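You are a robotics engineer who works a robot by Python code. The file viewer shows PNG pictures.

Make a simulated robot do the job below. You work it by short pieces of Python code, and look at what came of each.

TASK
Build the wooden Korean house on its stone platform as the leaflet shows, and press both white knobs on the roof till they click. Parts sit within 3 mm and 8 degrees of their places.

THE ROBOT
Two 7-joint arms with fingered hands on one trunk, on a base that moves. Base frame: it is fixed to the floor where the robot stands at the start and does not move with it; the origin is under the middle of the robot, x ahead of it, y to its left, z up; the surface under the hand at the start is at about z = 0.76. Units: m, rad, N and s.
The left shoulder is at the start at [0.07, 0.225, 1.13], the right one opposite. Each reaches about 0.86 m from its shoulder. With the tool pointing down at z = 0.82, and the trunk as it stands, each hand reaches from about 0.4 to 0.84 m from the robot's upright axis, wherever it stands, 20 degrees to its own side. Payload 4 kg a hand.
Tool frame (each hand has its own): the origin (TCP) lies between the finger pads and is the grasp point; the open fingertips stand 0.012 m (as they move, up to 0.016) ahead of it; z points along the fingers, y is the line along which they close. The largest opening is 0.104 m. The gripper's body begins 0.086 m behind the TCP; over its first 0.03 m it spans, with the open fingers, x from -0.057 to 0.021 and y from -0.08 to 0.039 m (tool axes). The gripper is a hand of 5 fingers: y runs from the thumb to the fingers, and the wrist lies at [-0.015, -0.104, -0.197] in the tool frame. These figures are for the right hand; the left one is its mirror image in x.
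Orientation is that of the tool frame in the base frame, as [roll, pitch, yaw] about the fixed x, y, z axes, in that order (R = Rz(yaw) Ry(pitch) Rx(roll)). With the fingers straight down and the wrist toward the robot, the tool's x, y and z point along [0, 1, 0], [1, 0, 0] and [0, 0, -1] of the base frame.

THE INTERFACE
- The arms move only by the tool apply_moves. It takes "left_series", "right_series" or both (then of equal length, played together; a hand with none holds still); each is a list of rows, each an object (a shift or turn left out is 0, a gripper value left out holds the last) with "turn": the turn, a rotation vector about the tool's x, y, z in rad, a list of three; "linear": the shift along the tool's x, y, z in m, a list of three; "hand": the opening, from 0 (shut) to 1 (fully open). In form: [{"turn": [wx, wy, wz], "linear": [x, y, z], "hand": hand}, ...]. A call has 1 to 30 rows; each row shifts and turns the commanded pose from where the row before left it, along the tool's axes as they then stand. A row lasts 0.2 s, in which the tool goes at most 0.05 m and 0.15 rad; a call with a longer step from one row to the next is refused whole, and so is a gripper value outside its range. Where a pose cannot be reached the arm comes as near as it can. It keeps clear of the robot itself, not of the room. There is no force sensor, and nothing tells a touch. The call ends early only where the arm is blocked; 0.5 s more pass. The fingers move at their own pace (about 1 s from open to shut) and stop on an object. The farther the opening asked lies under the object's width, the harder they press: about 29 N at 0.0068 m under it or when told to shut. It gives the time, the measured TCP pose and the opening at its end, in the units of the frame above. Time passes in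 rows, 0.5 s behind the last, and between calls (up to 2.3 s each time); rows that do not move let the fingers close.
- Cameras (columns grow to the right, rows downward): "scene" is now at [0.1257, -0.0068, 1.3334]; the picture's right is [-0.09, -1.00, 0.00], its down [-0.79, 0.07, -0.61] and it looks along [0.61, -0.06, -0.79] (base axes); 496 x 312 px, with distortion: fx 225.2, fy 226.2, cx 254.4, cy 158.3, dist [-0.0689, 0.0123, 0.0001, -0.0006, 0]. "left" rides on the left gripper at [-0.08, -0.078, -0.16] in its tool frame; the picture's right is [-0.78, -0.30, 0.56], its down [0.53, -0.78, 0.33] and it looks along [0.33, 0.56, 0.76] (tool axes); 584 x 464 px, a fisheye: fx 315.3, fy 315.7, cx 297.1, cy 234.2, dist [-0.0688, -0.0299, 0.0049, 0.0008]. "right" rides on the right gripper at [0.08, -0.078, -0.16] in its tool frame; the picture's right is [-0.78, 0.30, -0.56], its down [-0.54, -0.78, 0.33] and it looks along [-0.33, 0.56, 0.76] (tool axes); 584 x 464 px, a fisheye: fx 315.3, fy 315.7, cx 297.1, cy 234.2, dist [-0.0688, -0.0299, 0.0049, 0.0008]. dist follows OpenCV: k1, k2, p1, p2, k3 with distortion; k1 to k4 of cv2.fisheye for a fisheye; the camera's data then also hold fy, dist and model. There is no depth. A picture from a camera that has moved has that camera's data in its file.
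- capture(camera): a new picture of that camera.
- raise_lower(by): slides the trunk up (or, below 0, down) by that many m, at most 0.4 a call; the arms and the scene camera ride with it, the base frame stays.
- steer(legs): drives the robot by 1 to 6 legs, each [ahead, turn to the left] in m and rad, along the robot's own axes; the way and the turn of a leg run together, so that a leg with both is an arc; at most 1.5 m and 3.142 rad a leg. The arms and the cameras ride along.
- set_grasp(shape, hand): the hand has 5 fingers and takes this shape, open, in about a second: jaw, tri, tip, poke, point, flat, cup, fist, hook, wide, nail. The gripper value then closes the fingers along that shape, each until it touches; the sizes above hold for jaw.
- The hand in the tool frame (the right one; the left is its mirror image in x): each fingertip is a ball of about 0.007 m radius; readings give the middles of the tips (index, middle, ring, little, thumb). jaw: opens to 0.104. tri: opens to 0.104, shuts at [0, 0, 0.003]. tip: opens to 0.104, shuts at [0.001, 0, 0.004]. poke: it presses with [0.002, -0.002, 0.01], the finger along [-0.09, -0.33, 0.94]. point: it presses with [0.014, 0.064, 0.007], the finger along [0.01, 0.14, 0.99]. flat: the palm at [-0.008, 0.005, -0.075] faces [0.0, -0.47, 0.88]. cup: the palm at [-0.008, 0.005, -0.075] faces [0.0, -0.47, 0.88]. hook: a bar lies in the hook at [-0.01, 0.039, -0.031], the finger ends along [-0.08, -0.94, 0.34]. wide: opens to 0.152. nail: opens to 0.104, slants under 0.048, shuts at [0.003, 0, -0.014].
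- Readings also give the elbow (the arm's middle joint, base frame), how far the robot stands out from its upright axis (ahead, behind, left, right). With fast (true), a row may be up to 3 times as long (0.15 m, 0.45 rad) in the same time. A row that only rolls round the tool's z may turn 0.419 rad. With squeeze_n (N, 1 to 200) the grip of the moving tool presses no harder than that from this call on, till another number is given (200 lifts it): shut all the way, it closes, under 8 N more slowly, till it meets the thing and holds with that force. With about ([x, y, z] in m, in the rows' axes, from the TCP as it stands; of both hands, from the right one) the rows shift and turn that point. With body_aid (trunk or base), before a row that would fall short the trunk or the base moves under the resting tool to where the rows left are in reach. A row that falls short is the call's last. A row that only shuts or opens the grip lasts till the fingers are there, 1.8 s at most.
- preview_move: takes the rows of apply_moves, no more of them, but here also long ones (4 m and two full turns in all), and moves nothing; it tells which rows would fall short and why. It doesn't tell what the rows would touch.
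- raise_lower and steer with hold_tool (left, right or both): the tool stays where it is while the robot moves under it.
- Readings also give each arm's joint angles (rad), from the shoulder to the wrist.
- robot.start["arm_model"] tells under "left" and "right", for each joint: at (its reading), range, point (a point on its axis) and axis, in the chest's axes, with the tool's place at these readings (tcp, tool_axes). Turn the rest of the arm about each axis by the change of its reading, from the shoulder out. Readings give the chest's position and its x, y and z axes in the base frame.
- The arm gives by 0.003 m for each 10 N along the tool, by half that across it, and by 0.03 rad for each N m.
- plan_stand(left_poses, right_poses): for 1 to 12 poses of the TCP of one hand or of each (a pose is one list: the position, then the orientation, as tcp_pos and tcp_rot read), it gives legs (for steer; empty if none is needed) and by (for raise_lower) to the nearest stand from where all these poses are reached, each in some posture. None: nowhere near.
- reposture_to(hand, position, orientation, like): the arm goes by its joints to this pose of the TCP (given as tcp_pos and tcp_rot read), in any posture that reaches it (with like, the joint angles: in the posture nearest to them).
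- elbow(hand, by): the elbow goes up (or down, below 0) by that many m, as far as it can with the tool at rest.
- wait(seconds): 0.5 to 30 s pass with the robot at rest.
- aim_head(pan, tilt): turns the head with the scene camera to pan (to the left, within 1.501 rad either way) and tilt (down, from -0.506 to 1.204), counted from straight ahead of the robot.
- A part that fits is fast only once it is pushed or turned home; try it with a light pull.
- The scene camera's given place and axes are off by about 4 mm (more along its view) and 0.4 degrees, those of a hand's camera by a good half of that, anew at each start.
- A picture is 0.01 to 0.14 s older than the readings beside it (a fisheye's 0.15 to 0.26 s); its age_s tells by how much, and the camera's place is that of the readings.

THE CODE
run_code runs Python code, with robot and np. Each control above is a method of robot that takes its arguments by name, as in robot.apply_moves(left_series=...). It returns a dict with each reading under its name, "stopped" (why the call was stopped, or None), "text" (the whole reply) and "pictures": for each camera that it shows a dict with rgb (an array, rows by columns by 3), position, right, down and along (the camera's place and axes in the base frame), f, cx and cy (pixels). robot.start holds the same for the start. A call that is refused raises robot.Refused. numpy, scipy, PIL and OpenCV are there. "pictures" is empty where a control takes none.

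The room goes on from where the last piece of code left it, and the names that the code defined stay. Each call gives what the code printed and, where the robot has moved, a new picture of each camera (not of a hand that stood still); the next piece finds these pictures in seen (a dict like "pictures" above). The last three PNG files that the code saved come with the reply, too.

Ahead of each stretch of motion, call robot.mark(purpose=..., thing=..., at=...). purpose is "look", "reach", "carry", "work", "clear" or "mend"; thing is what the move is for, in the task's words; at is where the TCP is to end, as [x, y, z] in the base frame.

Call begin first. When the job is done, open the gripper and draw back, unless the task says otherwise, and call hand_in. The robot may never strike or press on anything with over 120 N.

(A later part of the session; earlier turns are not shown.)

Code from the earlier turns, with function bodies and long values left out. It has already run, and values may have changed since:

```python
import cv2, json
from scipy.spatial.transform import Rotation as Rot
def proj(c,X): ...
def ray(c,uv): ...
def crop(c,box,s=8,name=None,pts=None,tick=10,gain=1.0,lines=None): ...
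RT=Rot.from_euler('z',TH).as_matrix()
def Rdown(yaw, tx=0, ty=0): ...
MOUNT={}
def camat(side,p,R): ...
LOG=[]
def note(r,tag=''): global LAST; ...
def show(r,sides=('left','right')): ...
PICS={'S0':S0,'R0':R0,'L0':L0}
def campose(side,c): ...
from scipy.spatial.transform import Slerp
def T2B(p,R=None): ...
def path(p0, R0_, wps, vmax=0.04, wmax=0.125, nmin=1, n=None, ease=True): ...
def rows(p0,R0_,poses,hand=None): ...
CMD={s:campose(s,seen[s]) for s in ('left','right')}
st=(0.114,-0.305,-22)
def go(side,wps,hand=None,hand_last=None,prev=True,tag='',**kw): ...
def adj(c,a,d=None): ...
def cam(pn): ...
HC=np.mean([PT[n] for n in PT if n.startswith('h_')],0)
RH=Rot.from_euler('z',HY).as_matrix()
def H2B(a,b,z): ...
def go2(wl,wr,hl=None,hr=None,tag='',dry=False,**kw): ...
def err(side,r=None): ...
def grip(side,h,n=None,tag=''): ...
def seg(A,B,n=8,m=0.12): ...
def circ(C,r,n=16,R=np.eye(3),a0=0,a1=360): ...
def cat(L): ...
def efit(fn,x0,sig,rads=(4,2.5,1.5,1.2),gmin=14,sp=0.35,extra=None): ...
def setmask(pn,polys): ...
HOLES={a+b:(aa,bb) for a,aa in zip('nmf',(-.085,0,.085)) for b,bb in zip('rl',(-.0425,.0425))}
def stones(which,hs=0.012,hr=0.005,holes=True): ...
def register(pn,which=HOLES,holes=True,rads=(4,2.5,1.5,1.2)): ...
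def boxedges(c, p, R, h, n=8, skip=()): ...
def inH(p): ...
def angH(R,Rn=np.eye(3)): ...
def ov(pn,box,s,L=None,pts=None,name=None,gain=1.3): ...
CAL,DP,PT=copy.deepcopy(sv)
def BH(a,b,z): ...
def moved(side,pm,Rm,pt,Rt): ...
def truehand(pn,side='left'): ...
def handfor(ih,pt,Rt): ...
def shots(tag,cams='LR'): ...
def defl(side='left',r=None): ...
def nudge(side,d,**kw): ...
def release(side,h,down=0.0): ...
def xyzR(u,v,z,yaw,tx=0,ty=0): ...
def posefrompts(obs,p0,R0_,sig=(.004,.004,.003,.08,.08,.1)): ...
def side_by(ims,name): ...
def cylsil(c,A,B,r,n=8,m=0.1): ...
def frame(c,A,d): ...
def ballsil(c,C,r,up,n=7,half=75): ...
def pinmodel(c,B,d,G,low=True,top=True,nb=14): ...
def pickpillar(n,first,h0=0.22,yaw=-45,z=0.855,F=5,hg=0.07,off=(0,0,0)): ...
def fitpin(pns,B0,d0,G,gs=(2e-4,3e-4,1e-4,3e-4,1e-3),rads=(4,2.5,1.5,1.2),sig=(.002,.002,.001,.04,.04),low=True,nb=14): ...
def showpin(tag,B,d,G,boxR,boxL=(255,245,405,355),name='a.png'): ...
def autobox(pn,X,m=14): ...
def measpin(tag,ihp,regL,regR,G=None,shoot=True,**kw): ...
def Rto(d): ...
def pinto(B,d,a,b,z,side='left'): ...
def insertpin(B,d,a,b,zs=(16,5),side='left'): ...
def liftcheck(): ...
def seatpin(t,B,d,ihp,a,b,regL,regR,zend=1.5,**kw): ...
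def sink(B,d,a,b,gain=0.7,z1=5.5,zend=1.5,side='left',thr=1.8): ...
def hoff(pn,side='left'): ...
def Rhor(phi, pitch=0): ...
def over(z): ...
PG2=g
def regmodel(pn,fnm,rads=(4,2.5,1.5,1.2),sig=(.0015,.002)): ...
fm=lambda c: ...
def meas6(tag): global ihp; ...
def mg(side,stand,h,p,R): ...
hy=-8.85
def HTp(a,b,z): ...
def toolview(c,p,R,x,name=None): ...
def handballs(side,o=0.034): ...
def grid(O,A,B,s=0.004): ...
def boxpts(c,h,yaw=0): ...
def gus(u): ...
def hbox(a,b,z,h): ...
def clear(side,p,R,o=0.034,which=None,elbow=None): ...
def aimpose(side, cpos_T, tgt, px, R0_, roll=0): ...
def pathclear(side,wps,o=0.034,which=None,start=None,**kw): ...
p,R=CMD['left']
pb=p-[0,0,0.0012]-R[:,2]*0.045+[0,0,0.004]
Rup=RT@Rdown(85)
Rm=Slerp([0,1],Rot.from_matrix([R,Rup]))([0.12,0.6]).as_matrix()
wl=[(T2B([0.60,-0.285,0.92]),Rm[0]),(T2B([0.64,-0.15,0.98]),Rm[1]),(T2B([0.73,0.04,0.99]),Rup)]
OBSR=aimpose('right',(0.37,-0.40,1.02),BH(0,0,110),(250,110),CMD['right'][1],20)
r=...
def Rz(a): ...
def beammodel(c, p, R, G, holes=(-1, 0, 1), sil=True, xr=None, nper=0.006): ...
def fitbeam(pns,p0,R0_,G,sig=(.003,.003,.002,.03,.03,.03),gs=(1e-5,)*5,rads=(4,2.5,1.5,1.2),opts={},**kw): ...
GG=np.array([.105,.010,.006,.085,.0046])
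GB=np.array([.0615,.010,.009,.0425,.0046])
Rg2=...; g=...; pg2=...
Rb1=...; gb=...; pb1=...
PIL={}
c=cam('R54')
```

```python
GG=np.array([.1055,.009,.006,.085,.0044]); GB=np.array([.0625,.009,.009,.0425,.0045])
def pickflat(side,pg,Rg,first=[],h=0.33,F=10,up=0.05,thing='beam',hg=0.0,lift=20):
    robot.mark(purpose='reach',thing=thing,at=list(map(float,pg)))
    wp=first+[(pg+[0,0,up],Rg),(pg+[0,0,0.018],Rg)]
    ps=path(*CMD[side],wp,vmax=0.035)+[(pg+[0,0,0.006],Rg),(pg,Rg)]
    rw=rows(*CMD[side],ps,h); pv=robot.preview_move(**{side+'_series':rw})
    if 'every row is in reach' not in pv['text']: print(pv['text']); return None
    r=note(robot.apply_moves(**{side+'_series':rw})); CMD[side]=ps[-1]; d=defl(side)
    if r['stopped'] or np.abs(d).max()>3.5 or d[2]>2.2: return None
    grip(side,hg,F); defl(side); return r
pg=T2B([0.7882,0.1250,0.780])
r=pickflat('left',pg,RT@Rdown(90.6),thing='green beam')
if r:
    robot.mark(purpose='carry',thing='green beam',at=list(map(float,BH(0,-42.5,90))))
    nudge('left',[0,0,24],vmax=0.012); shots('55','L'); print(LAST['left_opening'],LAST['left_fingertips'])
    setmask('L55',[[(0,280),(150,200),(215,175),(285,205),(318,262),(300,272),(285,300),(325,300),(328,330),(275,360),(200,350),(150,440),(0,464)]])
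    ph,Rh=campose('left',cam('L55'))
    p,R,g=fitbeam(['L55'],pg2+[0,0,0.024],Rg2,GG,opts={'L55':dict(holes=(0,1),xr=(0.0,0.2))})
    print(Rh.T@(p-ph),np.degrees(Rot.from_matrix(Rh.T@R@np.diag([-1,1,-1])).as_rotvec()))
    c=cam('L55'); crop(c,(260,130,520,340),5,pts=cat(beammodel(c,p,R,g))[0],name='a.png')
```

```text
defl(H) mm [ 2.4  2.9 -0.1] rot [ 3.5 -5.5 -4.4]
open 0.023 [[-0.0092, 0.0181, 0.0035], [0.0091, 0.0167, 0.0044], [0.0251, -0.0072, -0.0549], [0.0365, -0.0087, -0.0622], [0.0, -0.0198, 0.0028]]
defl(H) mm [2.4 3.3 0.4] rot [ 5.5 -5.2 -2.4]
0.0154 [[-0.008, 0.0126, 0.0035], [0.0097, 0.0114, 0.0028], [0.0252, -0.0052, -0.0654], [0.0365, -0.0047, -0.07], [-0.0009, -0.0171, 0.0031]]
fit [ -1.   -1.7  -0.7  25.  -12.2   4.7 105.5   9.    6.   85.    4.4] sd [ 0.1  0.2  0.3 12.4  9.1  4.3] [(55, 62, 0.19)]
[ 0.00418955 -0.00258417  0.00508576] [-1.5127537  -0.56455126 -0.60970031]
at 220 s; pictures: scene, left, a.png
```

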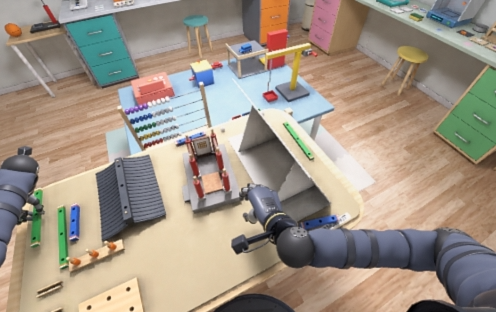

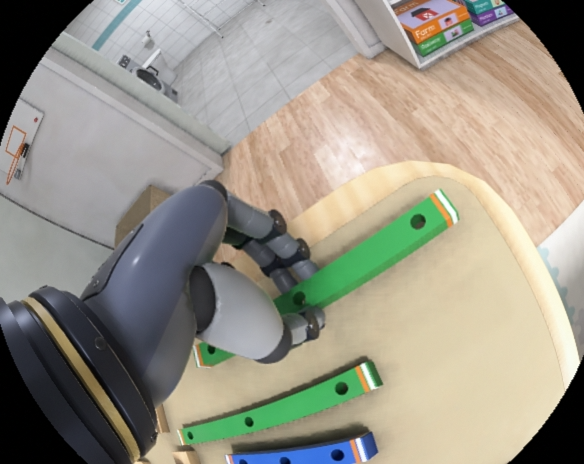

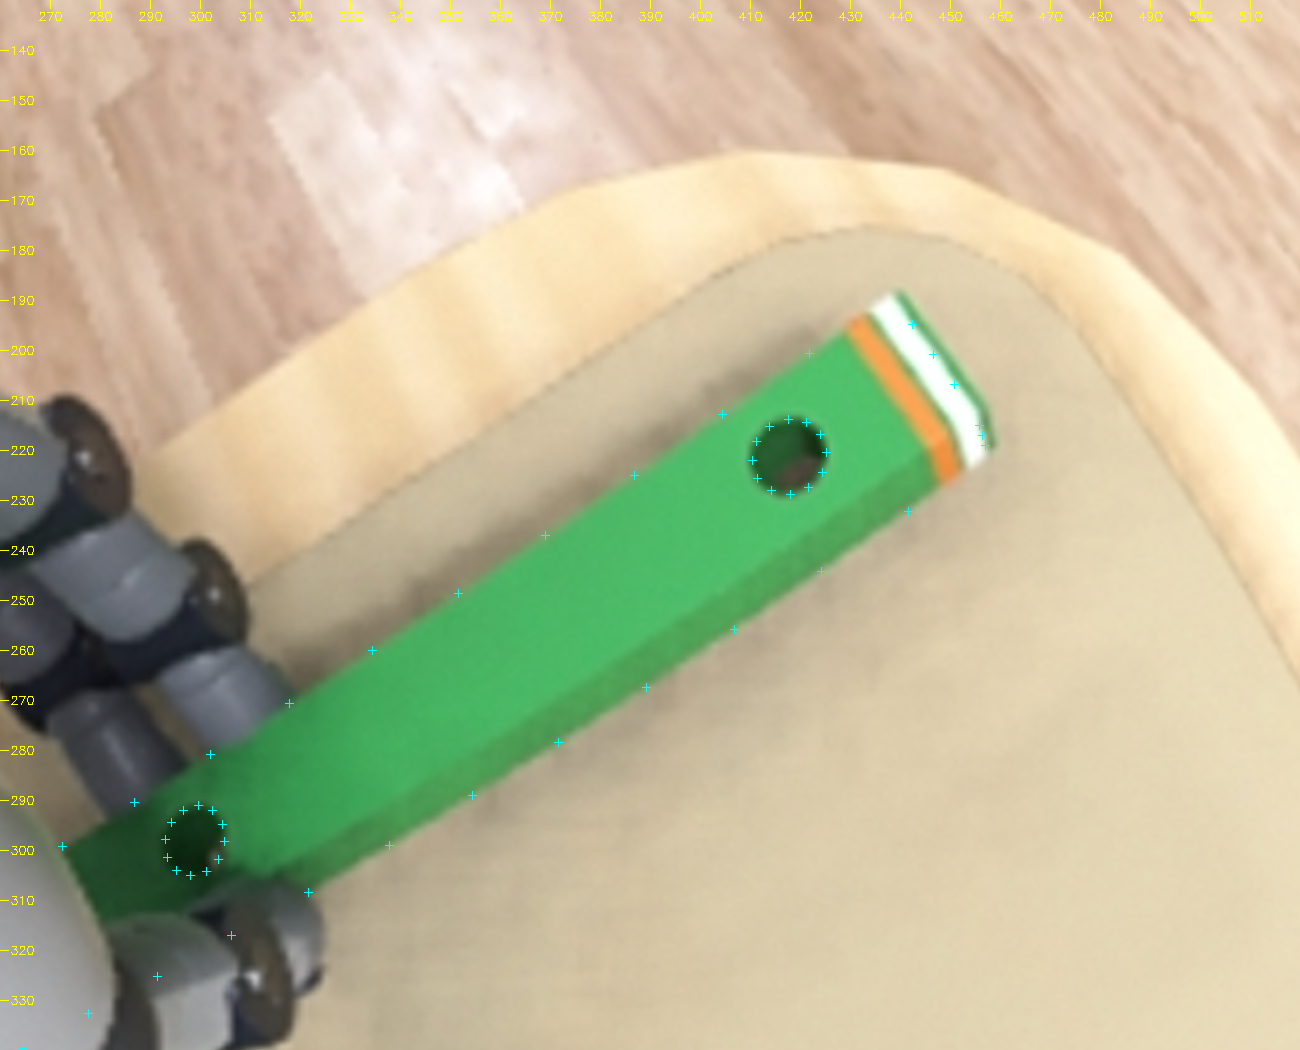

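```python
GG[0]=.1062
setmask('L55',[[(0,280),(150,200),(215,175),(285,205),(318,262),(300,272),(285,300),(325,300),(328,330),(275,362),(240,358),(200,340),(188,345),(150,440),(0,464)]])
p,R,g=fitbeam(['L55'],p,R,GG,rads=(3,2,1.5,1.2))
ihb=(Rh.T@(p-ph),Rh.T@R); print(ihb[0],np.degrees(Rot.from_matrix(ihb[1]@np.diag([-1,1,-1])).as_rotvec()))
RB=RH@Rz(180)
tp,tR=handfor(ihb,BH(0,-42.5,121),RB)
wp=[xyzR(0.76,0.09,0.88,70),xyzR(0.68,-0.10,0.96,0),xyzR(0.67,-0.33,0.975,-75),(tp+[0,0,0.028]+RH@np.array([0,0.012,0]),tR),(tp,tR)]
print(pathclear('left',wp,0.016,['house','roof0','posts','leaflet']))
r=go('left',wp,wmax=0.125)
if r:
    show(r); shots('56'); defl()
    side_by([ov('L56',(170,130,520,420),3),ov('R56',(160,50,330,270),4)],'a.png')
```

```text
fit [ -0.2  -0.2  -0.  -12.6  25.4  12.2 106.2   9.    6.   85.    4.4] sd [ 0.1  0.1  0.2 11.9  2.6  1.3] [(56, 80, 0.15)]
[ 0.00444333 -0.00264904  0.00511829] [-0.78088687  0.8752083  -1.32213675]
{'house': (11, (0, -15, 3), 0.99)}
left [0.8009, -0.1972, 0.9332] T [ 0.6803 -0.4664  0.9332] [-3.131, 0.012, 0.18] 0.0152 q [0.927, 0.372, -0.805, 1.337, 1.279, -1.358, -0.723] elb [ 0.54  -0.119  1.062]
right [0.6186, -0.2626, 0.878] T [ 0.4867 -0.4635  0.878 ] [2.772, -0.331, 1.716] 0.0316 q [0.503, 0.637, -1.405, 2.232, -0.368, -1.22, 1.627] elb [ 0.156 -0.761  1.   ]
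t 226.1 [0.2128, -0.2423, -0.024] [0.2145, -0.2458, 1.2405]
defl(H) mm [ 0.4  2.9 -1.8] rot [-2.  -4.4 -2. ]
at 227 s; pictures: scene, left, a.png
```

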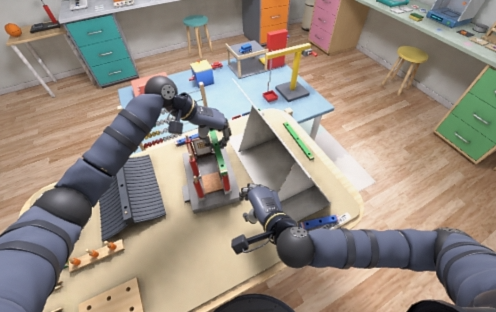

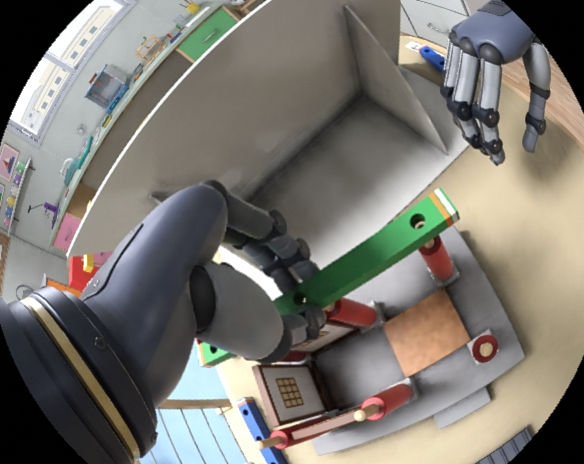

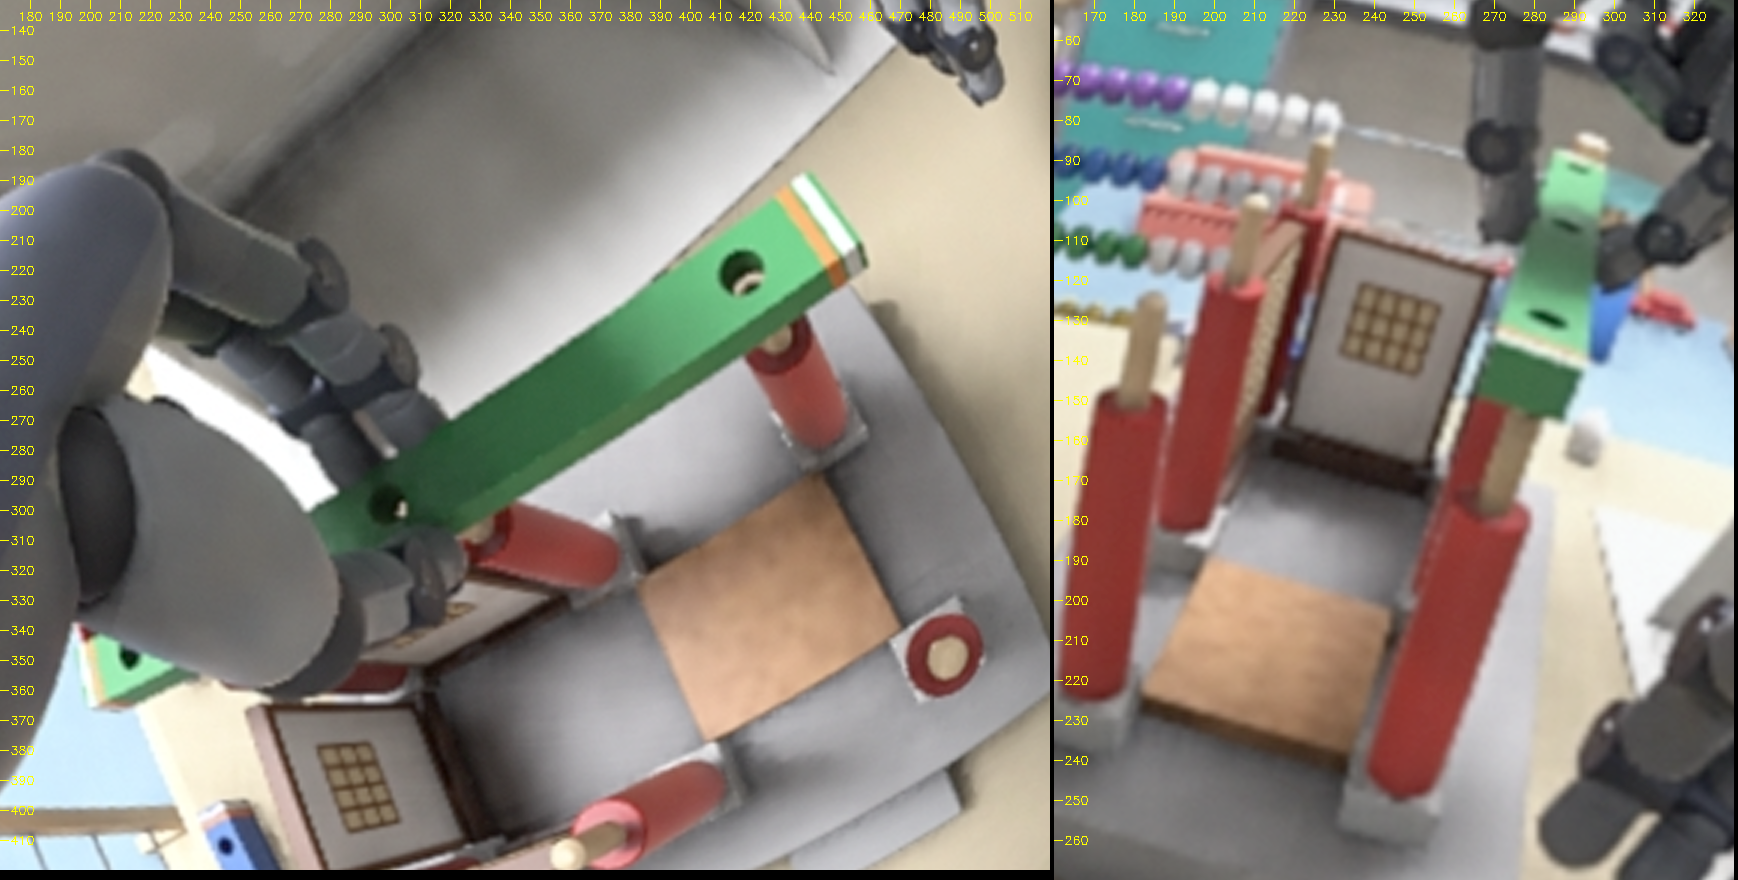

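```python
def hitbox(o,X,p,R,h):
    a=R.T@(o-p); D=(X-o)@R; D=np.where(np.abs(D)<1e-9,1e-9,D)
    t1=(-h-a)/D;t2=(h-a)/D; tn=np.minimum(t1,t2).max(1); tf=np.maximum(t1,t2).min(1)
    return (tn<tf)&(tn<1-0.002/np.linalg.norm(X-o,axis=1))&(tf>0)
def hitballs(o,X,Bs):
    D=X-o; L=np.linalg.norm(D,axis=1); D=D/L[:,None]; C=Bs[:,:3]-o; t=D@C.T; d2=(C**2).sum(1)[None]-t**2
    return ((d2<Bs[:,3]**2)&(t>0.03)&(t<L[:,None]+0.003)).any(1)
def hitcyl(o,X,A,Bb,r):
    n=int(np.linalg.norm(Bb-A)/(r*0.5))+2; d=(Bb-A)/np.linalg.norm(Bb-A); D=X-o; L=np.linalg.norm(D,axis=1)
    ts=np.linspace(0,1,400)[None,:,None]; out=np.zeros(len(X),bool)
    w=o-A; Dp=D-np.outer(D@d,d); wp=w-(w@d)*d; a=(Dp**2).sum(1)+1e-14; b=Dp@wp; cc=wp@wp-r*r; dis=b*b-a*cc; ok=dis>0; s=np.sqrt(np.maximum(dis,0))
    t1=(-b-s)/a;t2=(-b+s)/a; Dz=D@d; Dz=np.where(np.abs(Dz)<1e-9,1e-9,Dz); u1=(0-w@d)/Dz;u2=(np.linalg.norm(Bb-A)-w@d)/Dz
    tn=np.maximum(t1,np.minimum(u1,u2)); tf=np.minimum(t2,np.maximum(u1,u2))
    return ok&(tn<tf)&(tn<1-0.002/L)&(tf>0)
OCC={}   # name -> ('box',p,R,h) | ('cyl',A,B,r)
def setpil():
    for k,(Bp,dp) in PIL.items():
        OCC['P'+k]=('cyl',Bp,Bp+dp*0.08,0.0094); OCC['Q'+k]=('cyl',Bp+dp*0.08,Bp+dp*0.108,0.004)
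setpil()
OCC['w_end']=('box',BH(85,0,33),RH,np.array([.004,.033,.043])); OCC['w_b']=('box',BH(42.5,-42.5,33),RH,np.array([.033,.004,.043])); OCC['w_f']=('box',BH(42.5,42.5,33),RH,np.array([.033,.004,.043]))
HANDS={}
def handocc(tag):
    L=[]
    for k,s in (('L','left'),('R','right')):
        if k+tag in PICS:
            p,R=campose(s,PICS[k+tag]); hb=handballs(s,HANDS.get(tag,LAST)[s+'_opening']); hb=hb[:-8]; L.append(np.c_[p+hb[:,:3]@R.T,hb[:,3]+0.003])
    return np.vstack(L)
def vis(pn,X,own=(),extra={},mgn=0.0008):
    o=cam(pn)['position']; hid=hitballs(o,X,handocc(pn[1:]))
    for k,v in {**OCC,**extra}.items():
        if k in own: continue
        hid|=hitbox(o,X,v[1],v[2],v[3]+mgn) if v[0]=='box' else hitcyl(o,X,v[1],v[2],v[3]+mgn)
    return ~hid
def pilparts(c,k,pose=None):
    Bp,dp=pose or PIL[k]; rb,L,rp,lt,ll=PG2; T=Bp+dp*L; F=frame(c,Bp,dp); v=c['position']-T; el=v@dp/np.linalg.norm(v)
    body=cylsil(c,Bp,T,rb,10)+[circ(Bp,rb,7,F,-65,65),circ(T,rb,7,F,-70,70),circ(T,rb,3,F,95,130),circ(T,rb,3,F,-130,-95)]
    peg=cylsil(c,T+dp*0.008,T+dp*(lt-.003),rp,5)+[ballsil(c,T+dp*(lt-rp),rp,dp)]
    if el>0.97: body=[circ(T,rb,14,F)]; peg=[circ(T+dp*(lt-.002),rp,10,F)]
    return [(cat(body),('P'+k,)),(cat(peg),('Q'+k,))]
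def houseparts(c):
    L=[]
    for k in HOLES: L+=pilparts(c,k)+[(stones([k],holes=False),())]
    for k,(p,R,G) in PLACED.items(): L.append((cat(beammodel(c,p,R,G)),(k,)))
    return L
PLACED={}
def housepts(pn,extra={}):
    c=cam(pn); Xs=[];Ts=[]
    for (X,Tn),own in houseparts(c):
        m=vis(pn,X,own,extra); Xs.append(X[m]);Ts.append(Tn[m])
    return np.vstack(Xs),np.vstack(Ts)
def reghouse(pn,extra={},rads=(4,2.5,1.5,1.2),sig=(.002,.002)):
    XT=housepts(pn,extra); regmodel(pn,lambda c:[XT],rads,sig); return XT[0]
def fitobj(pns,p0,R0_,model,own=(),extra={},sig=(.003,.003,.002,.03,.03,.03),rads=(4,2.5,1.5,1.2),quiet=False):
    # model(c,p,R)->list of (X,T) ; rigid fit, points frozen in the object frame per round
    p,R=p0,R0_
    for rr in (rads[:2],rads[2:]):
        data=[]
        for pn in pns:
            c=cam(pn); X,Tn=cat(model(c,p,R)); m=vis(pn,X,own,extra); data.append((c,(X[m]-p)@R,Tn[m]@R))
        pc,Rc=p,R
        def pose(x): return pc+x[:3],Rc@Rot.from_rotvec(x[3:6]).as_matrix()
        def fn(x):
            q,Q=pose(x); return [(c,q+X@Q.T,Tn@Q.T) for c,X,Tn in data]
        x,sd,info=efit(fn,np.zeros(6),sig,rr); p,R=pose(x)
    if not quiet: print('fit d',np.round(RH.T@(p-p0)*1e3,1),'sd',np.round(sd*1e3,1),info)
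    return p,R,{pn:p+X@R.T for pn,(c,X,Tn) in zip(pns,data)}
def measbeam(tag,side,ih,G,shoot=True,boxes=None,rads=(4,2.5,1.5,1.2),sil=True):
    if shoot: shots(tag); defl(side)
    HANDS.setdefault(tag,LAST); K=side[0].upper(); pns=['L'+tag,'R'+tag]
    for pn in pns: PICS[pn]['mask']=None
    ph,Rh=campose(side,PICS[K+tag]); ex={'held':('box',ph+Rh@ih[0],Rh@ih[1],G[:3]+0.002)}
    HX={pn:reghouse(pn,ex) for pn in pns}
    ph,Rh=truehand(K+tag,side); p,R,X=fitobj(pns,ph+Rh@ih[0],Rh@ih[1],lambda c,p,R:beammodel(c,p,R,G,sil=sil),rads=rads)
    print('centre',inH(p),'hole bottoms',[inH(p+R@np.array([k*G[3],0,-G[2]])).tolist() for k in (-1,1)],'roll',round(float(np.degrees(R[2,1])),1),'hoff',np.round(hoff(K+tag,side),1))
    ims=[]
    for pn in pns:
        bx=autobox(pn,np.vstack([X[pn],X[pn]-[0,0,0.05]]),22); s=int(max(2,min(8,820/max(bx[2]-bx[0],bx[3]-bx[1]))))
        ims.append(crop(cam(pn),bx,s,pts=np.vstack([X[pn],HX[pn]]),gain=1.4))
    side_by(ims,'a.png')
    return p,R,(Rh.T@(p-ph),Rh.T@R)
p,R,ihb=measbeam('56','left',ihb,GG,shoot=False)
```

```text
L56 reg [-2.14  1.19 -0.94  0.78  0.16  0.08] sd [0.24 0.2  0.2  0.8  0.96 0.52] [(239, 250, 0.41)]
R56 reg [-0.65  0.27  0.42 -1.26 -0.19 -1.83] sd [0.27 0.27 0.37 0.91 1.04 0.76] [(226, 254, 0.32)]
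fit d [-0.6 -0.4  1.2] sd [ 0.1  0.1  0.1 13.7  1.4  1.3] [(35, 42, 0.21), (55, 64, 0.33)]
centre [ -0.6 -39.7 119.9] hole bottoms [[84.4, -40.0, 113.8], [-85.6, -38.8, 113.9]] roll -2.7 hoff [-0.1  3.2 -2.3]
at 227 s; pictures: a.png
```

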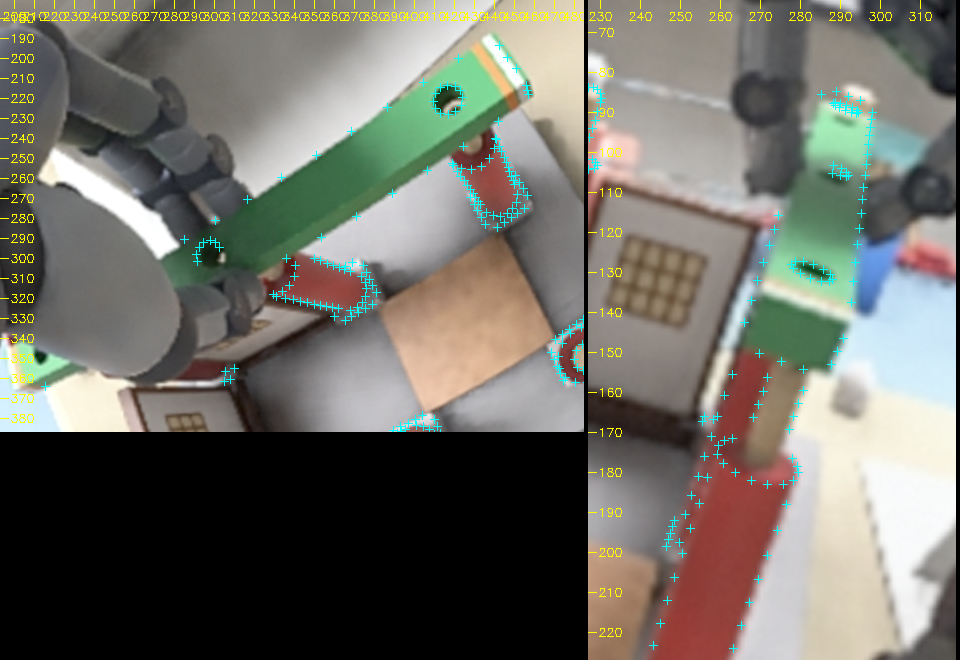

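```python
def refinepil(pns,exs={},keys=list(HOLES)):
    data={}
    for pn in pns:
        c=cam(pn); D=[]
        for k in HOLES:
            for (X,Tn),own in pilparts(c,k):
                m=vis(pn,X,own,exs.get(pn,{})); D.append((k,X[m],Tn[m]))
            X,Tn=stones([k],holes=False); m=vis(pn,X,(),exs.get(pn,{})); D.append((None,X[m],Tn[m]))
        data[pn]=D
    P0={k:(PIL[k][0].copy(),PIL[k][1].copy()) for k in HOLES}; n=len(keys); c0={pn:adj(PICS[pn],CAL[pn[0]]) for pn in pns}
    def mv(k,X,x):
        if k is None or k not in keys: return X
        q=x[4*keys.index(k):][:4]; return X+RH@np.r_[q[:2],0]+np.outer(X[:,2]-HC[2],RH@np.r_[q[2:],0])
    def fn(x): return [(adj(c0[pn],np.zeros(9),x[4*n+6*i:][:6]),np.vstack([mv(k,X,x) for k,X,Tn in data[pn]]),np.vstack([Tn for k,X,Tn in data[pn]])) for i,pn in enumerate(pns)]
    x0=np.r_[np.zeros(4*n),np.concatenate([DP[pn] for pn in pns])]
    x,sd,info=efit(fn,x0,np.r_[[.0004,.0004,.012,.012]*n,([.0015]*3+[.002]*3)*len(pns)],(2,1.5,1.2)); print(info)
    for i,pn in enumerate(pns): DP[pn]=x[4*n+6*i:][:6]
    for k in keys:
        Bp,dp=P0[k]; X=mv(k,np.array([Bp,Bp+dp*0.1]),x); PIL[k]=(X[0],(X[1]-X[0])/np.linalg.norm(X[1]-X[0])); print(k,'foot',inH(X[0])[:2],'tip',inH(PIL[k][0]+PIL[k][1]*0.107)[:2],'sd',np.round(sd[4*keys.index(k):][:4]*1e3,1))
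    setpil()
HANDS['54']=LOG[-1][1]; HANDS['55']=LAST
ex={'held':('box',p,R,GG[:3]+0.001)}
refinepil(['L56','R56','R54'],{'L56':ex,'R56':ex})
print(np.round(DP['L56']*1e3,1),np.round(DP['R56']*1e3,1))
X=housepts('L56',ex)[0]; ov('L56',(240,215,520,464),5,pts=X,name='b.png');
```

```text
code50:11: RuntimeWarning: invalid value encountered in sqrt
  return [seg(A+r*(s*v+k*np.sqrt(1-s*s)*w),B+r*(s*v+k*np.sqrt(1-s*s)*w),n,m) for k in (-1,1)]
[(237, 251, 0.27), (220, 249, 0.3), (298, 318, 0.22)]
nr foot [-85.6 -42.8] tip [-85.  -42.8] sd [0.2 0.1 2.8 1.6]
nl foot [-85.   42.4] tip [-84.5  42.2] sd [0.2 0.1 2.5 1.7]
mr foot [ -0.3 -42.6] tip [ -0.1 -42.9] sd [0.2 0.1 3.6 2.1]
ml foot [-0.2 42.1] tip [ 0.2 42.5] sd [0.2 0.1 2.5 1.6]
fr foot [ 85.2 -42.9] tip [ 85.6 -42.5] sd [0.4 0.3 8.  4. ]
fl foot [85.1 42.8] tip [85.7 42.6] sd [0.3 0.2 4.4 2.3]
[-1.7  1.1 -0.5  0.8  2.1  0.6] [-1.  -0.   0.8 -1.1  0.1 -2.2]
at 227 s; pictures: b.png
```

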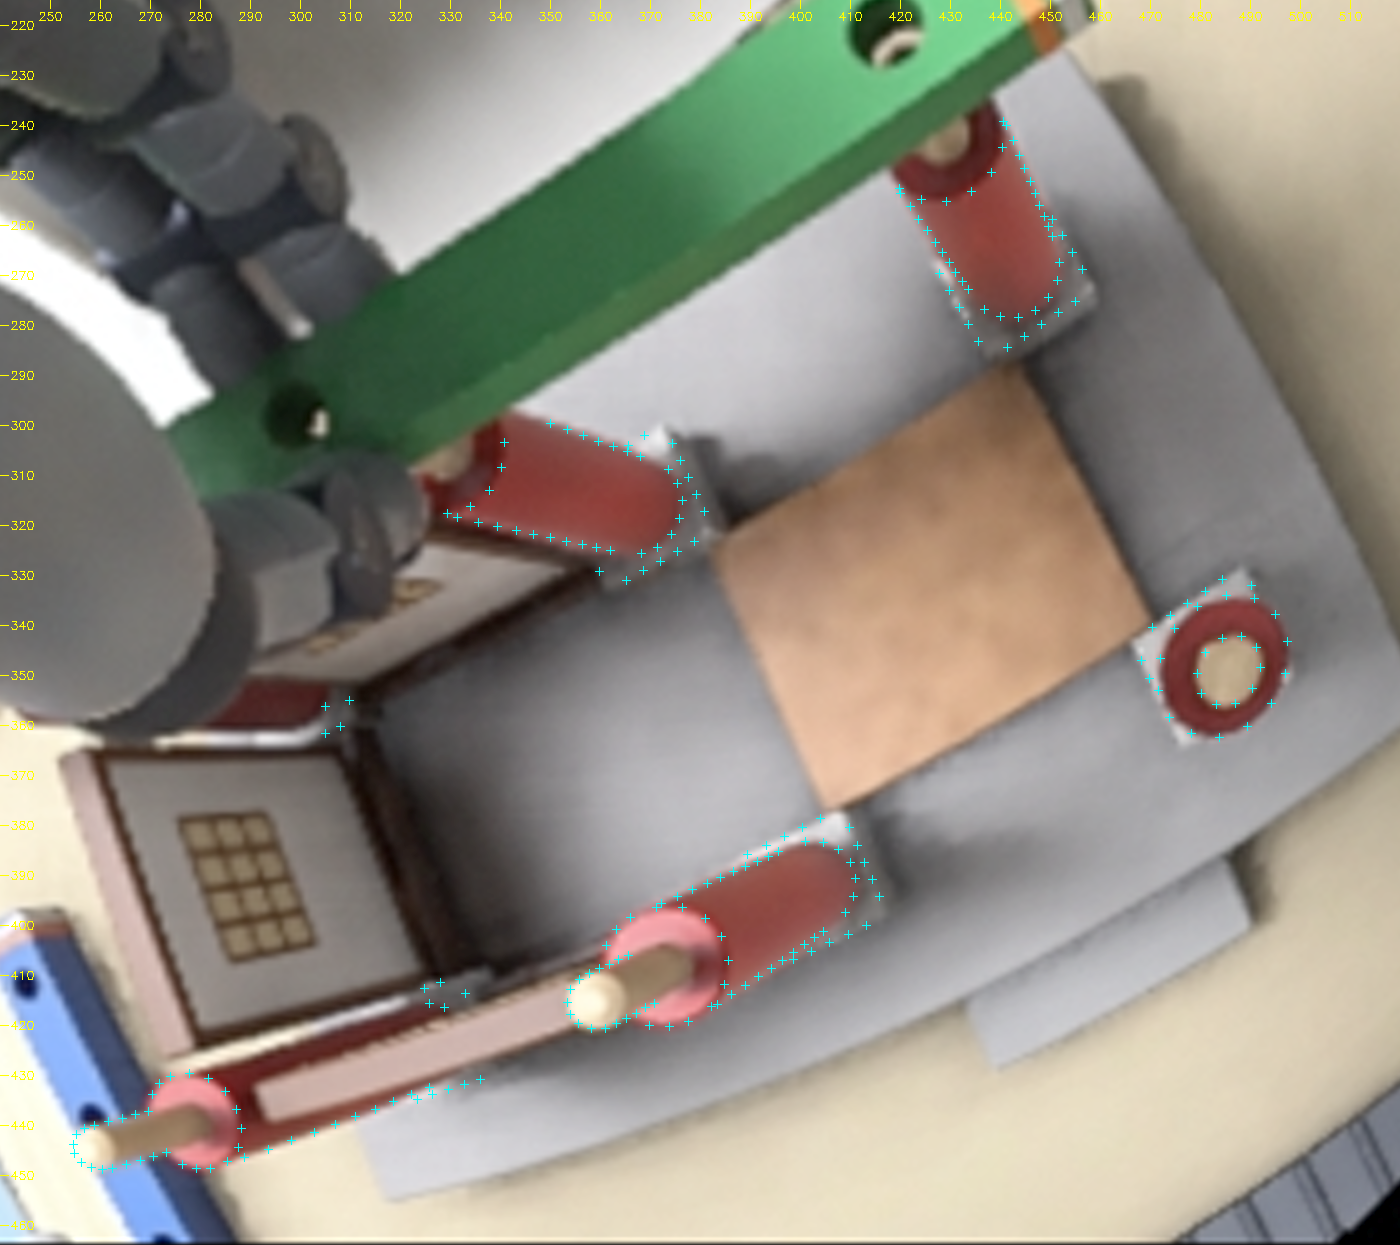

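```python
OWNM=[(0,275),(60,270),(150,197),(215,175),(235,195),(285,205),(312,240),(320,268),(298,283),(277,298),(284,310),(322,302),(329,330),(275,364),(240,358),(200,340),(188,345),(186,380),(160,420),(150,464),(0,464)]
from matplotlib.path import Path as MPath
OWNP={'L':MPath(np.array(OWNM,float)),'R':MPath(np.array([(594-x,y) for x,y in OWNM],float))}
OWNHELD={'L':True,'R':False}
def vis(pn,X,own=(),extra={},mgn=0.0008):
    c=cam(pn); o=c['position']; tag=pn[1:]; L=[]; hid=np.zeros(len(X),bool); st_=HANDS.get(tag,LAST)
    for k,s in (('L','left'),('R','right')):
        if k+tag not in PICS: continue
        if k==pn[0] and st_[s+'_opening']<0.027 and st_[s+'_shape']=='tri':
            uv=proj(c,X); hid|=OWNP[k].contains_points(uv); continue
        p,R=campose(s,PICS[k+tag]); hb=handballs(s,st_[s+'_opening'])[:-8]; hid|=hitballs(o,X,np.c_[p+hb[:,:3]@R.T,hb[:,3]+0.002])
    for k,v in {**OCC,**extra}.items():
        if k in own: continue
        hid|=hitbox(o,X,v[1],v[2],v[3]+mgn) if v[0]=='box' else hitcyl(o,X,v[1],v[2],v[3]+mgn)
    return ~hid&np.isfinite(X).all(1)
def beammodel(c,p,R,G,holes=(-1,0,1),sil=True,xr=None):
    h=np.array(G[:3]); L=[]
    for e in boxedges(c,p,R,h):
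        if not e[5] and (sil or e[2]==1): continue
        A,B=e[0].copy(),e[1].copy()
        if e[2]==0: A[0]+=0.009;B[0]-=0.009; L.append(seg(p+R@A,p+R@B,26,0.02))
        else: L.append(seg(p+R@A,p+R@B,6 if e[2]==1 else 3,0.18 if e[2]==1 else 0.3))
    if (R.T@(c['position']-p))[2]>h[2]+0.02:
        for k in holes: L.append(circ(p+R@np.array([k*G[3],0,h[2]]),G[4],12,R))
    return L
p,R,ihb=measbeam('56','left',ihb,GG,shoot=False,sil=False,rads=(2.5,2,1.5,1.2))
```

```text
Traceback (most recent call last):
  File "code97", line 2, in <module>
    from matplotlib.path import Path as MPath
ModuleNotFoundError: No module named 'matplotlib'
at 227 s; pictures: none, as the robot has not moved
```

```python
def mkmask(poly):
    m=np.zeros((464,584),np.uint8); cv2.fillPoly(m,[np.array(poly,np.int32)],1); return m
OWNP={'L':mkmask(OWNM),'R':mkmask([(594-x,y) for x,y in OWNM])}
def vis(pn,X,own=(),extra={},mgn=0.0008):
    c=cam(pn); o=c['position']; tag=pn[1:]; fin=np.isfinite(X).all(1); X=np.where(fin[:,None],X,HC); hid=~fin; st_=HANDS.get(tag,LAST)
    for k,s in (('L','left'),('R','right')):
        if k+tag not in PICS: continue
        if k==pn[0] and st_[s+'_opening']<0.027 and st_[s+'_shape']=='tri':
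            uv=proj(c,X); hid|=OWNP[k][np.clip(uv[:,1].round().astype(int),0,463),np.clip(uv[:,0].round().astype(int),0,583)]>0; continue
        p,R=campose(s,PICS[k+tag]); hb=handballs(s,st_[s+'_opening'])[:-8]; hid|=hitballs(o,X,np.c_[p+hb[:,:3]@R.T,hb[:,3]+0.002])
    for k,v in {**OCC,**extra}.items():
        if k in own: continue
        hid|=hitbox(o,X,v[1],v[2],v[3]+mgn) if v[0]=='box' else hitcyl(o,X,v[1],v[2],v[3]+mgn)
    return ~hid
def beammodel(c,p,R,G,holes=(-1,0,1),sil=True,xr=None):
    h=np.array(G[:3]); L=[]
    for e in boxedges(c,p,R,h):
        if not e[5] and (sil or e[2]==1): continue
        A,B=e[0].copy(),e[1].copy()
        if e[2]==0: A[0]+=0.009;B[0]-=0.009; L.append(seg(p+R@A,p+R@B,26,0.02))
        else: L.append(seg(p+R@A,p+R@B,6 if e[2]==1 else 3,0.18 if e[2]==1 else 0.3))
    if (R.T@(c['position']-p))[2]>h[2]+0.02:
        for k in holes: L.append(circ(p+R@np.array([k*G[3],0,h[2]]),G[4],12,R))
    return L
import warnings; warnings.filterwarnings('ignore')
p,R,ihb=measbeam('56','left',ihb,GG,shoot=False,sil=False,rads=(2.5,2,1.5,1.2))
```

```text
L56 reg [-1.72  1.16 -0.49  0.69  1.93  0.64] sd [0.2  0.18 0.18 0.76 0.87 0.48] [(237, 250, 0.28)]
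R56 reg [-0.84 -0.42  0.55 -0.26 -0.15 -1.05] sd [0.27 0.27 0.36 0.91 1.05 0.76] [(220, 248, 0.29)]
fit d [-0.  -0.3 -0.2] sd [0.1 0.1 0.1 7.8 1.2 0.8] [(66, 93, 0.26), (90, 106, 0.38)]
centre [ -0.5 -40.  119.9] hole bottoms [[84.5, -40.5, 113.9], [-85.5, -39.0, 114.0]] roll -2.3 hoff [ 0.1  3.1 -2. ]
at 227 s; pictures: a.png
```

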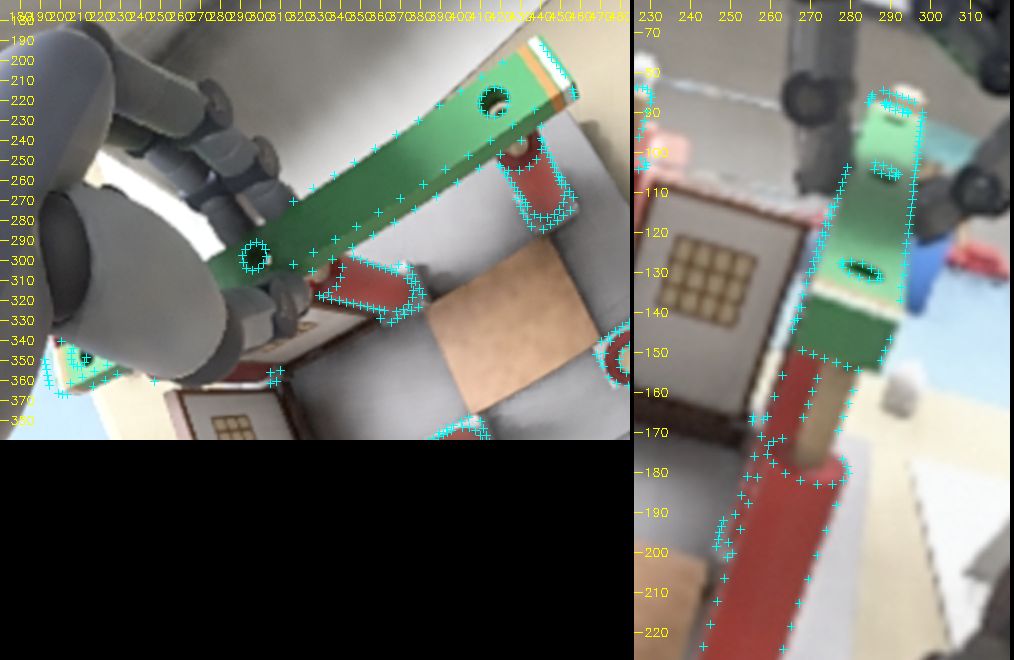

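```python
obs=[('L56',(417.3,221.3),(85,0,6)),('L56',(299.3,298),(0,0,6)),('L56',(212.3,349.3),(-85,0,6)),('R56',(283.3,129.3),(85,0,6)),('R56',(289,106),(0,0,6)),('R56',(291,90.5),(-85,0,6))]
p,R=posefrompts(obs,p,R,sig=(.004,.004,.003,.02,.08,.1)); print(inH(p),[inH(p+R@np.array([k*.085,0,-.006])).tolist() for k in (-1,1)])
ph,Rh=truehand('L56'); ihb=(Rh.T@(p-ph),Rh.T@R)
p,R,ihb=measbeam('56','left',ihb,GG,shoot=False,sil=False,rads=(2,1.5,1.2,1.2))
print(ihb[0],np.degrees(Rot.from_matrix(ihb[1]@np.diag([-1,1,-1])).as_rotvec()))
X=cat(beammodel(cam('R56'),p,R,GG,sil=False))[0]; XL=cat(beammodel(cam('L56'),p,R,GG,sil=False))[0]
side_by([ov('R56',(260,75,310,160),11,pts=X),ov('L56',(185,325,245,375),10,pts=XL)],'b.png')
```

```text
pts res [-0.2 -0.8 -0.7  0.3  0.  -0.9 -0.6  0.6 -1.5 -0.5 -0.5  0.3]
[ -0.7 -39.9 118.3] [[84.2, -40.1, 110.9], [-85.8, -39.1, 113.8]]
L56 reg [-1.72  1.17 -0.48  0.64  1.97  0.64] sd [0.2  0.18 0.18 0.76 0.87 0.48] [(237, 250, 0.28)]
R56 reg [-0.86 -0.42  0.62 -0.16  0.04 -1.11] sd [0.27 0.27 0.36 0.91 1.04 0.76] [(223, 251, 0.31)]
fit d [ 0.1 -0.6 -0.5] sd [0.1 0.1 0.1 6.9 0.8 0.7] [(82, 91, 0.18), (104, 104, 0.34)]
centre [ -0.6 -40.4 117.8] hole bottoms [[84.2, -41.3, 109.8], [-85.7, -39.3, 113.8]] roll -1.3 hoff [ 0.1  3.1 -2. ]
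[ 0.00375084 -0.00155893  0.00630756] [ 0.67067692 -0.63120591 -0.63413887]
at 227 s; pictures: a.png, b.png
```

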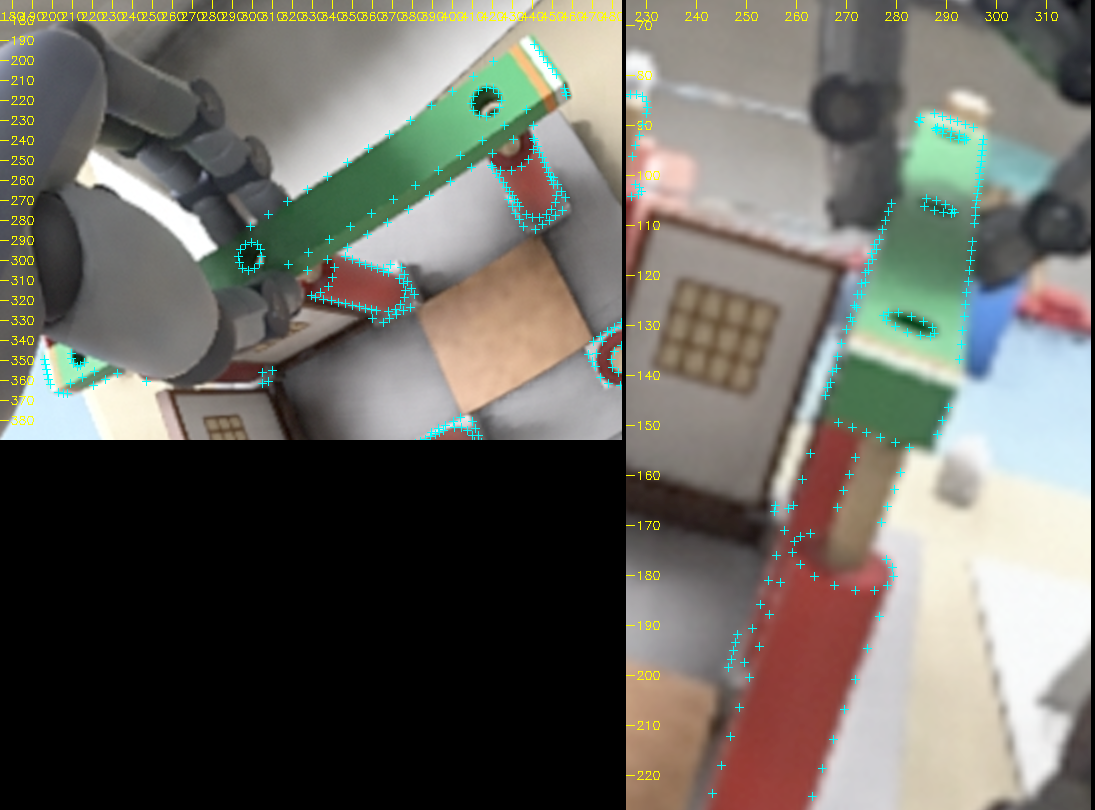

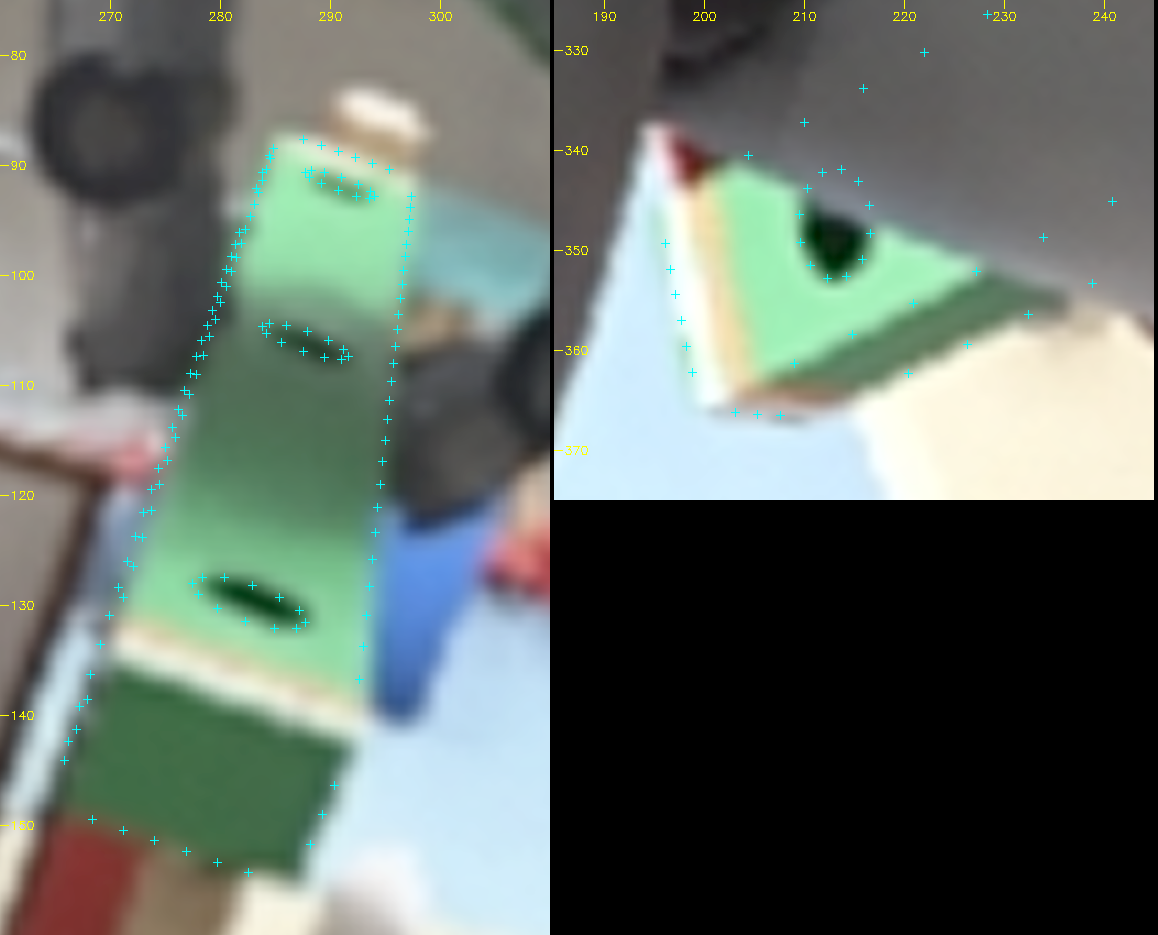

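```python
def tips(keys): return np.array([PIL[k][0]+PIL[k][1]*0.107 for k in keys])
def rowpose(P,z,Rref):
    m=P.mean(0); x=P[-1]-P[0]; x[2]=0; x/=np.linalg.norm(x)
    if x@Rref[:,0]<0: x=-x
    return np.r_[m[:2],HC[2]+z*1e-3],np.c_[x,np.cross([0,0,1.],x),[0,0,1.]]
TB=tips(['nr','mr','fr'])
pt,Rt=rowpose(TB,117,R)
r=go('left',[moved('left',p,R,pt+RH@np.array([0,0.0004,0.0005]),Rt),moved('left',p,R,pt+RH@np.array([0,0.0003,0]),Rt)],vmax=0.004,wmax=0.02,prev=False)
p,R,ihb=measbeam('57','left',ihb,GG,sil=False,rads=(2.5,1.5,1.2,1.2)); print('pegs',[inH(t).tolist() for t in TB])
```

```text
defl(H) mm [-0.1  2.1 -0.7] rot [0.6 2.6 0.4]
L57 reg [-1.2   0.43  0.42  0.8  -0.78  1.43] sd [0.21 0.18 0.19 0.75 0.93 0.48] [(230, 256, 0.29)]
R57 reg [-0.76 -0.29  0.16 -0.62  1.5  -0.96] sd [0.27 0.27 0.35 0.89 1.02 0.74] [(234, 256, 0.3)]
fit d [-0. -0.  0.] sd [0.1 0.  0.1 6.5 0.8 0.7] [(82, 91, 0.18), (102, 109, 0.33)]
centre [ -0.3 -43.1 118.3] hole bottoms [[84.6, -42.9, 111.7], [-85.4, -43.3, 112.8]] roll 0.7 hoff [-0.4  2.5 -0.8]
pegs [[-85.0, -42.8, 107.0], [-0.1, -42.9, 107.0], [85.6, -42.5, 107.0]]
at 228 s; pictures: scene, a.png
```

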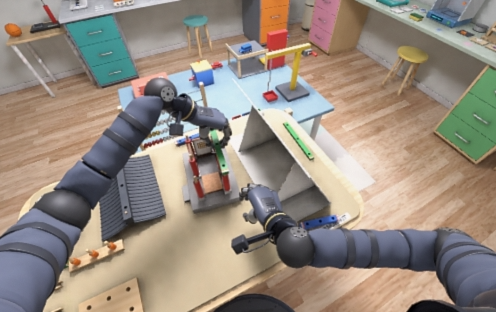

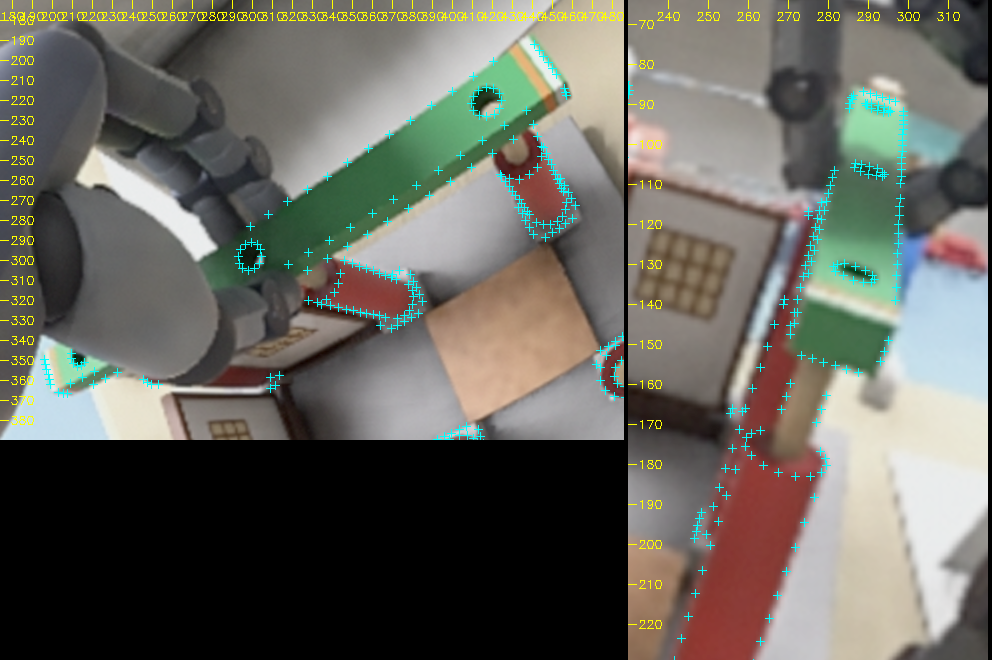

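```python
def lower(side,d1,first,rest,thr=1.6):
    p0,R0_=CMD[side]; dd=RH@np.r_[d1,0]*1e-3
    ps=[(p0+dd-[0,0,k*first*1e-3],R0_) for k in (0.12,0.35,0.58,0.8,1)]
    note(robot.apply_moves(**{side+'_series':rows(p0,R0_,ps)})); CMD[side]=ps[-1]; df=defl(side)
    if df[2]>thr: return False
    if rest: nudge(side,[0,0,-rest],vmax=0.006); df=defl(side)
    return df[2]<2.2
ok=lower('left',[0.3,0.2],10,0); print(ok)
p,R,ihb2=measbeam('58','left',ihb,GG,sil=False,rads=(3,2,1.2,1.2))
```

```text
defl(H) mm [ 0.2  0.4 -1. ] rot [0.6 2.6 0.4]
True
defl(H) mm [ 0.1  0.4 -1. ] rot [0.6 2.6 0.4]
L58 reg [0.75 0.86 0.38 0.88 0.12 0.92] sd [0.19 0.17 0.17 0.73 0.85 0.47] [(237, 252, 0.3)]
R58 reg [-0.72  0.14  0.15 -1.35  1.82 -1.83] sd [0.27 0.3  0.36 0.94 1.04 0.78] [(222, 247, 0.31)]
fit d [ 0.   0.  -0.2] sd [0.1 0.  0.1 6.6 0.8 0.7] [(85, 91, 0.17), (105, 111, 0.31)]
centre [  0.4 -43.4 108. ] hole bottoms [[85.3, -43.2, 101.5], [-84.7, -43.6, 102.6]] roll 0.4 hoff [ 0.   2.  -0.9]
at 230 s; pictures: scene, left, a.png
```

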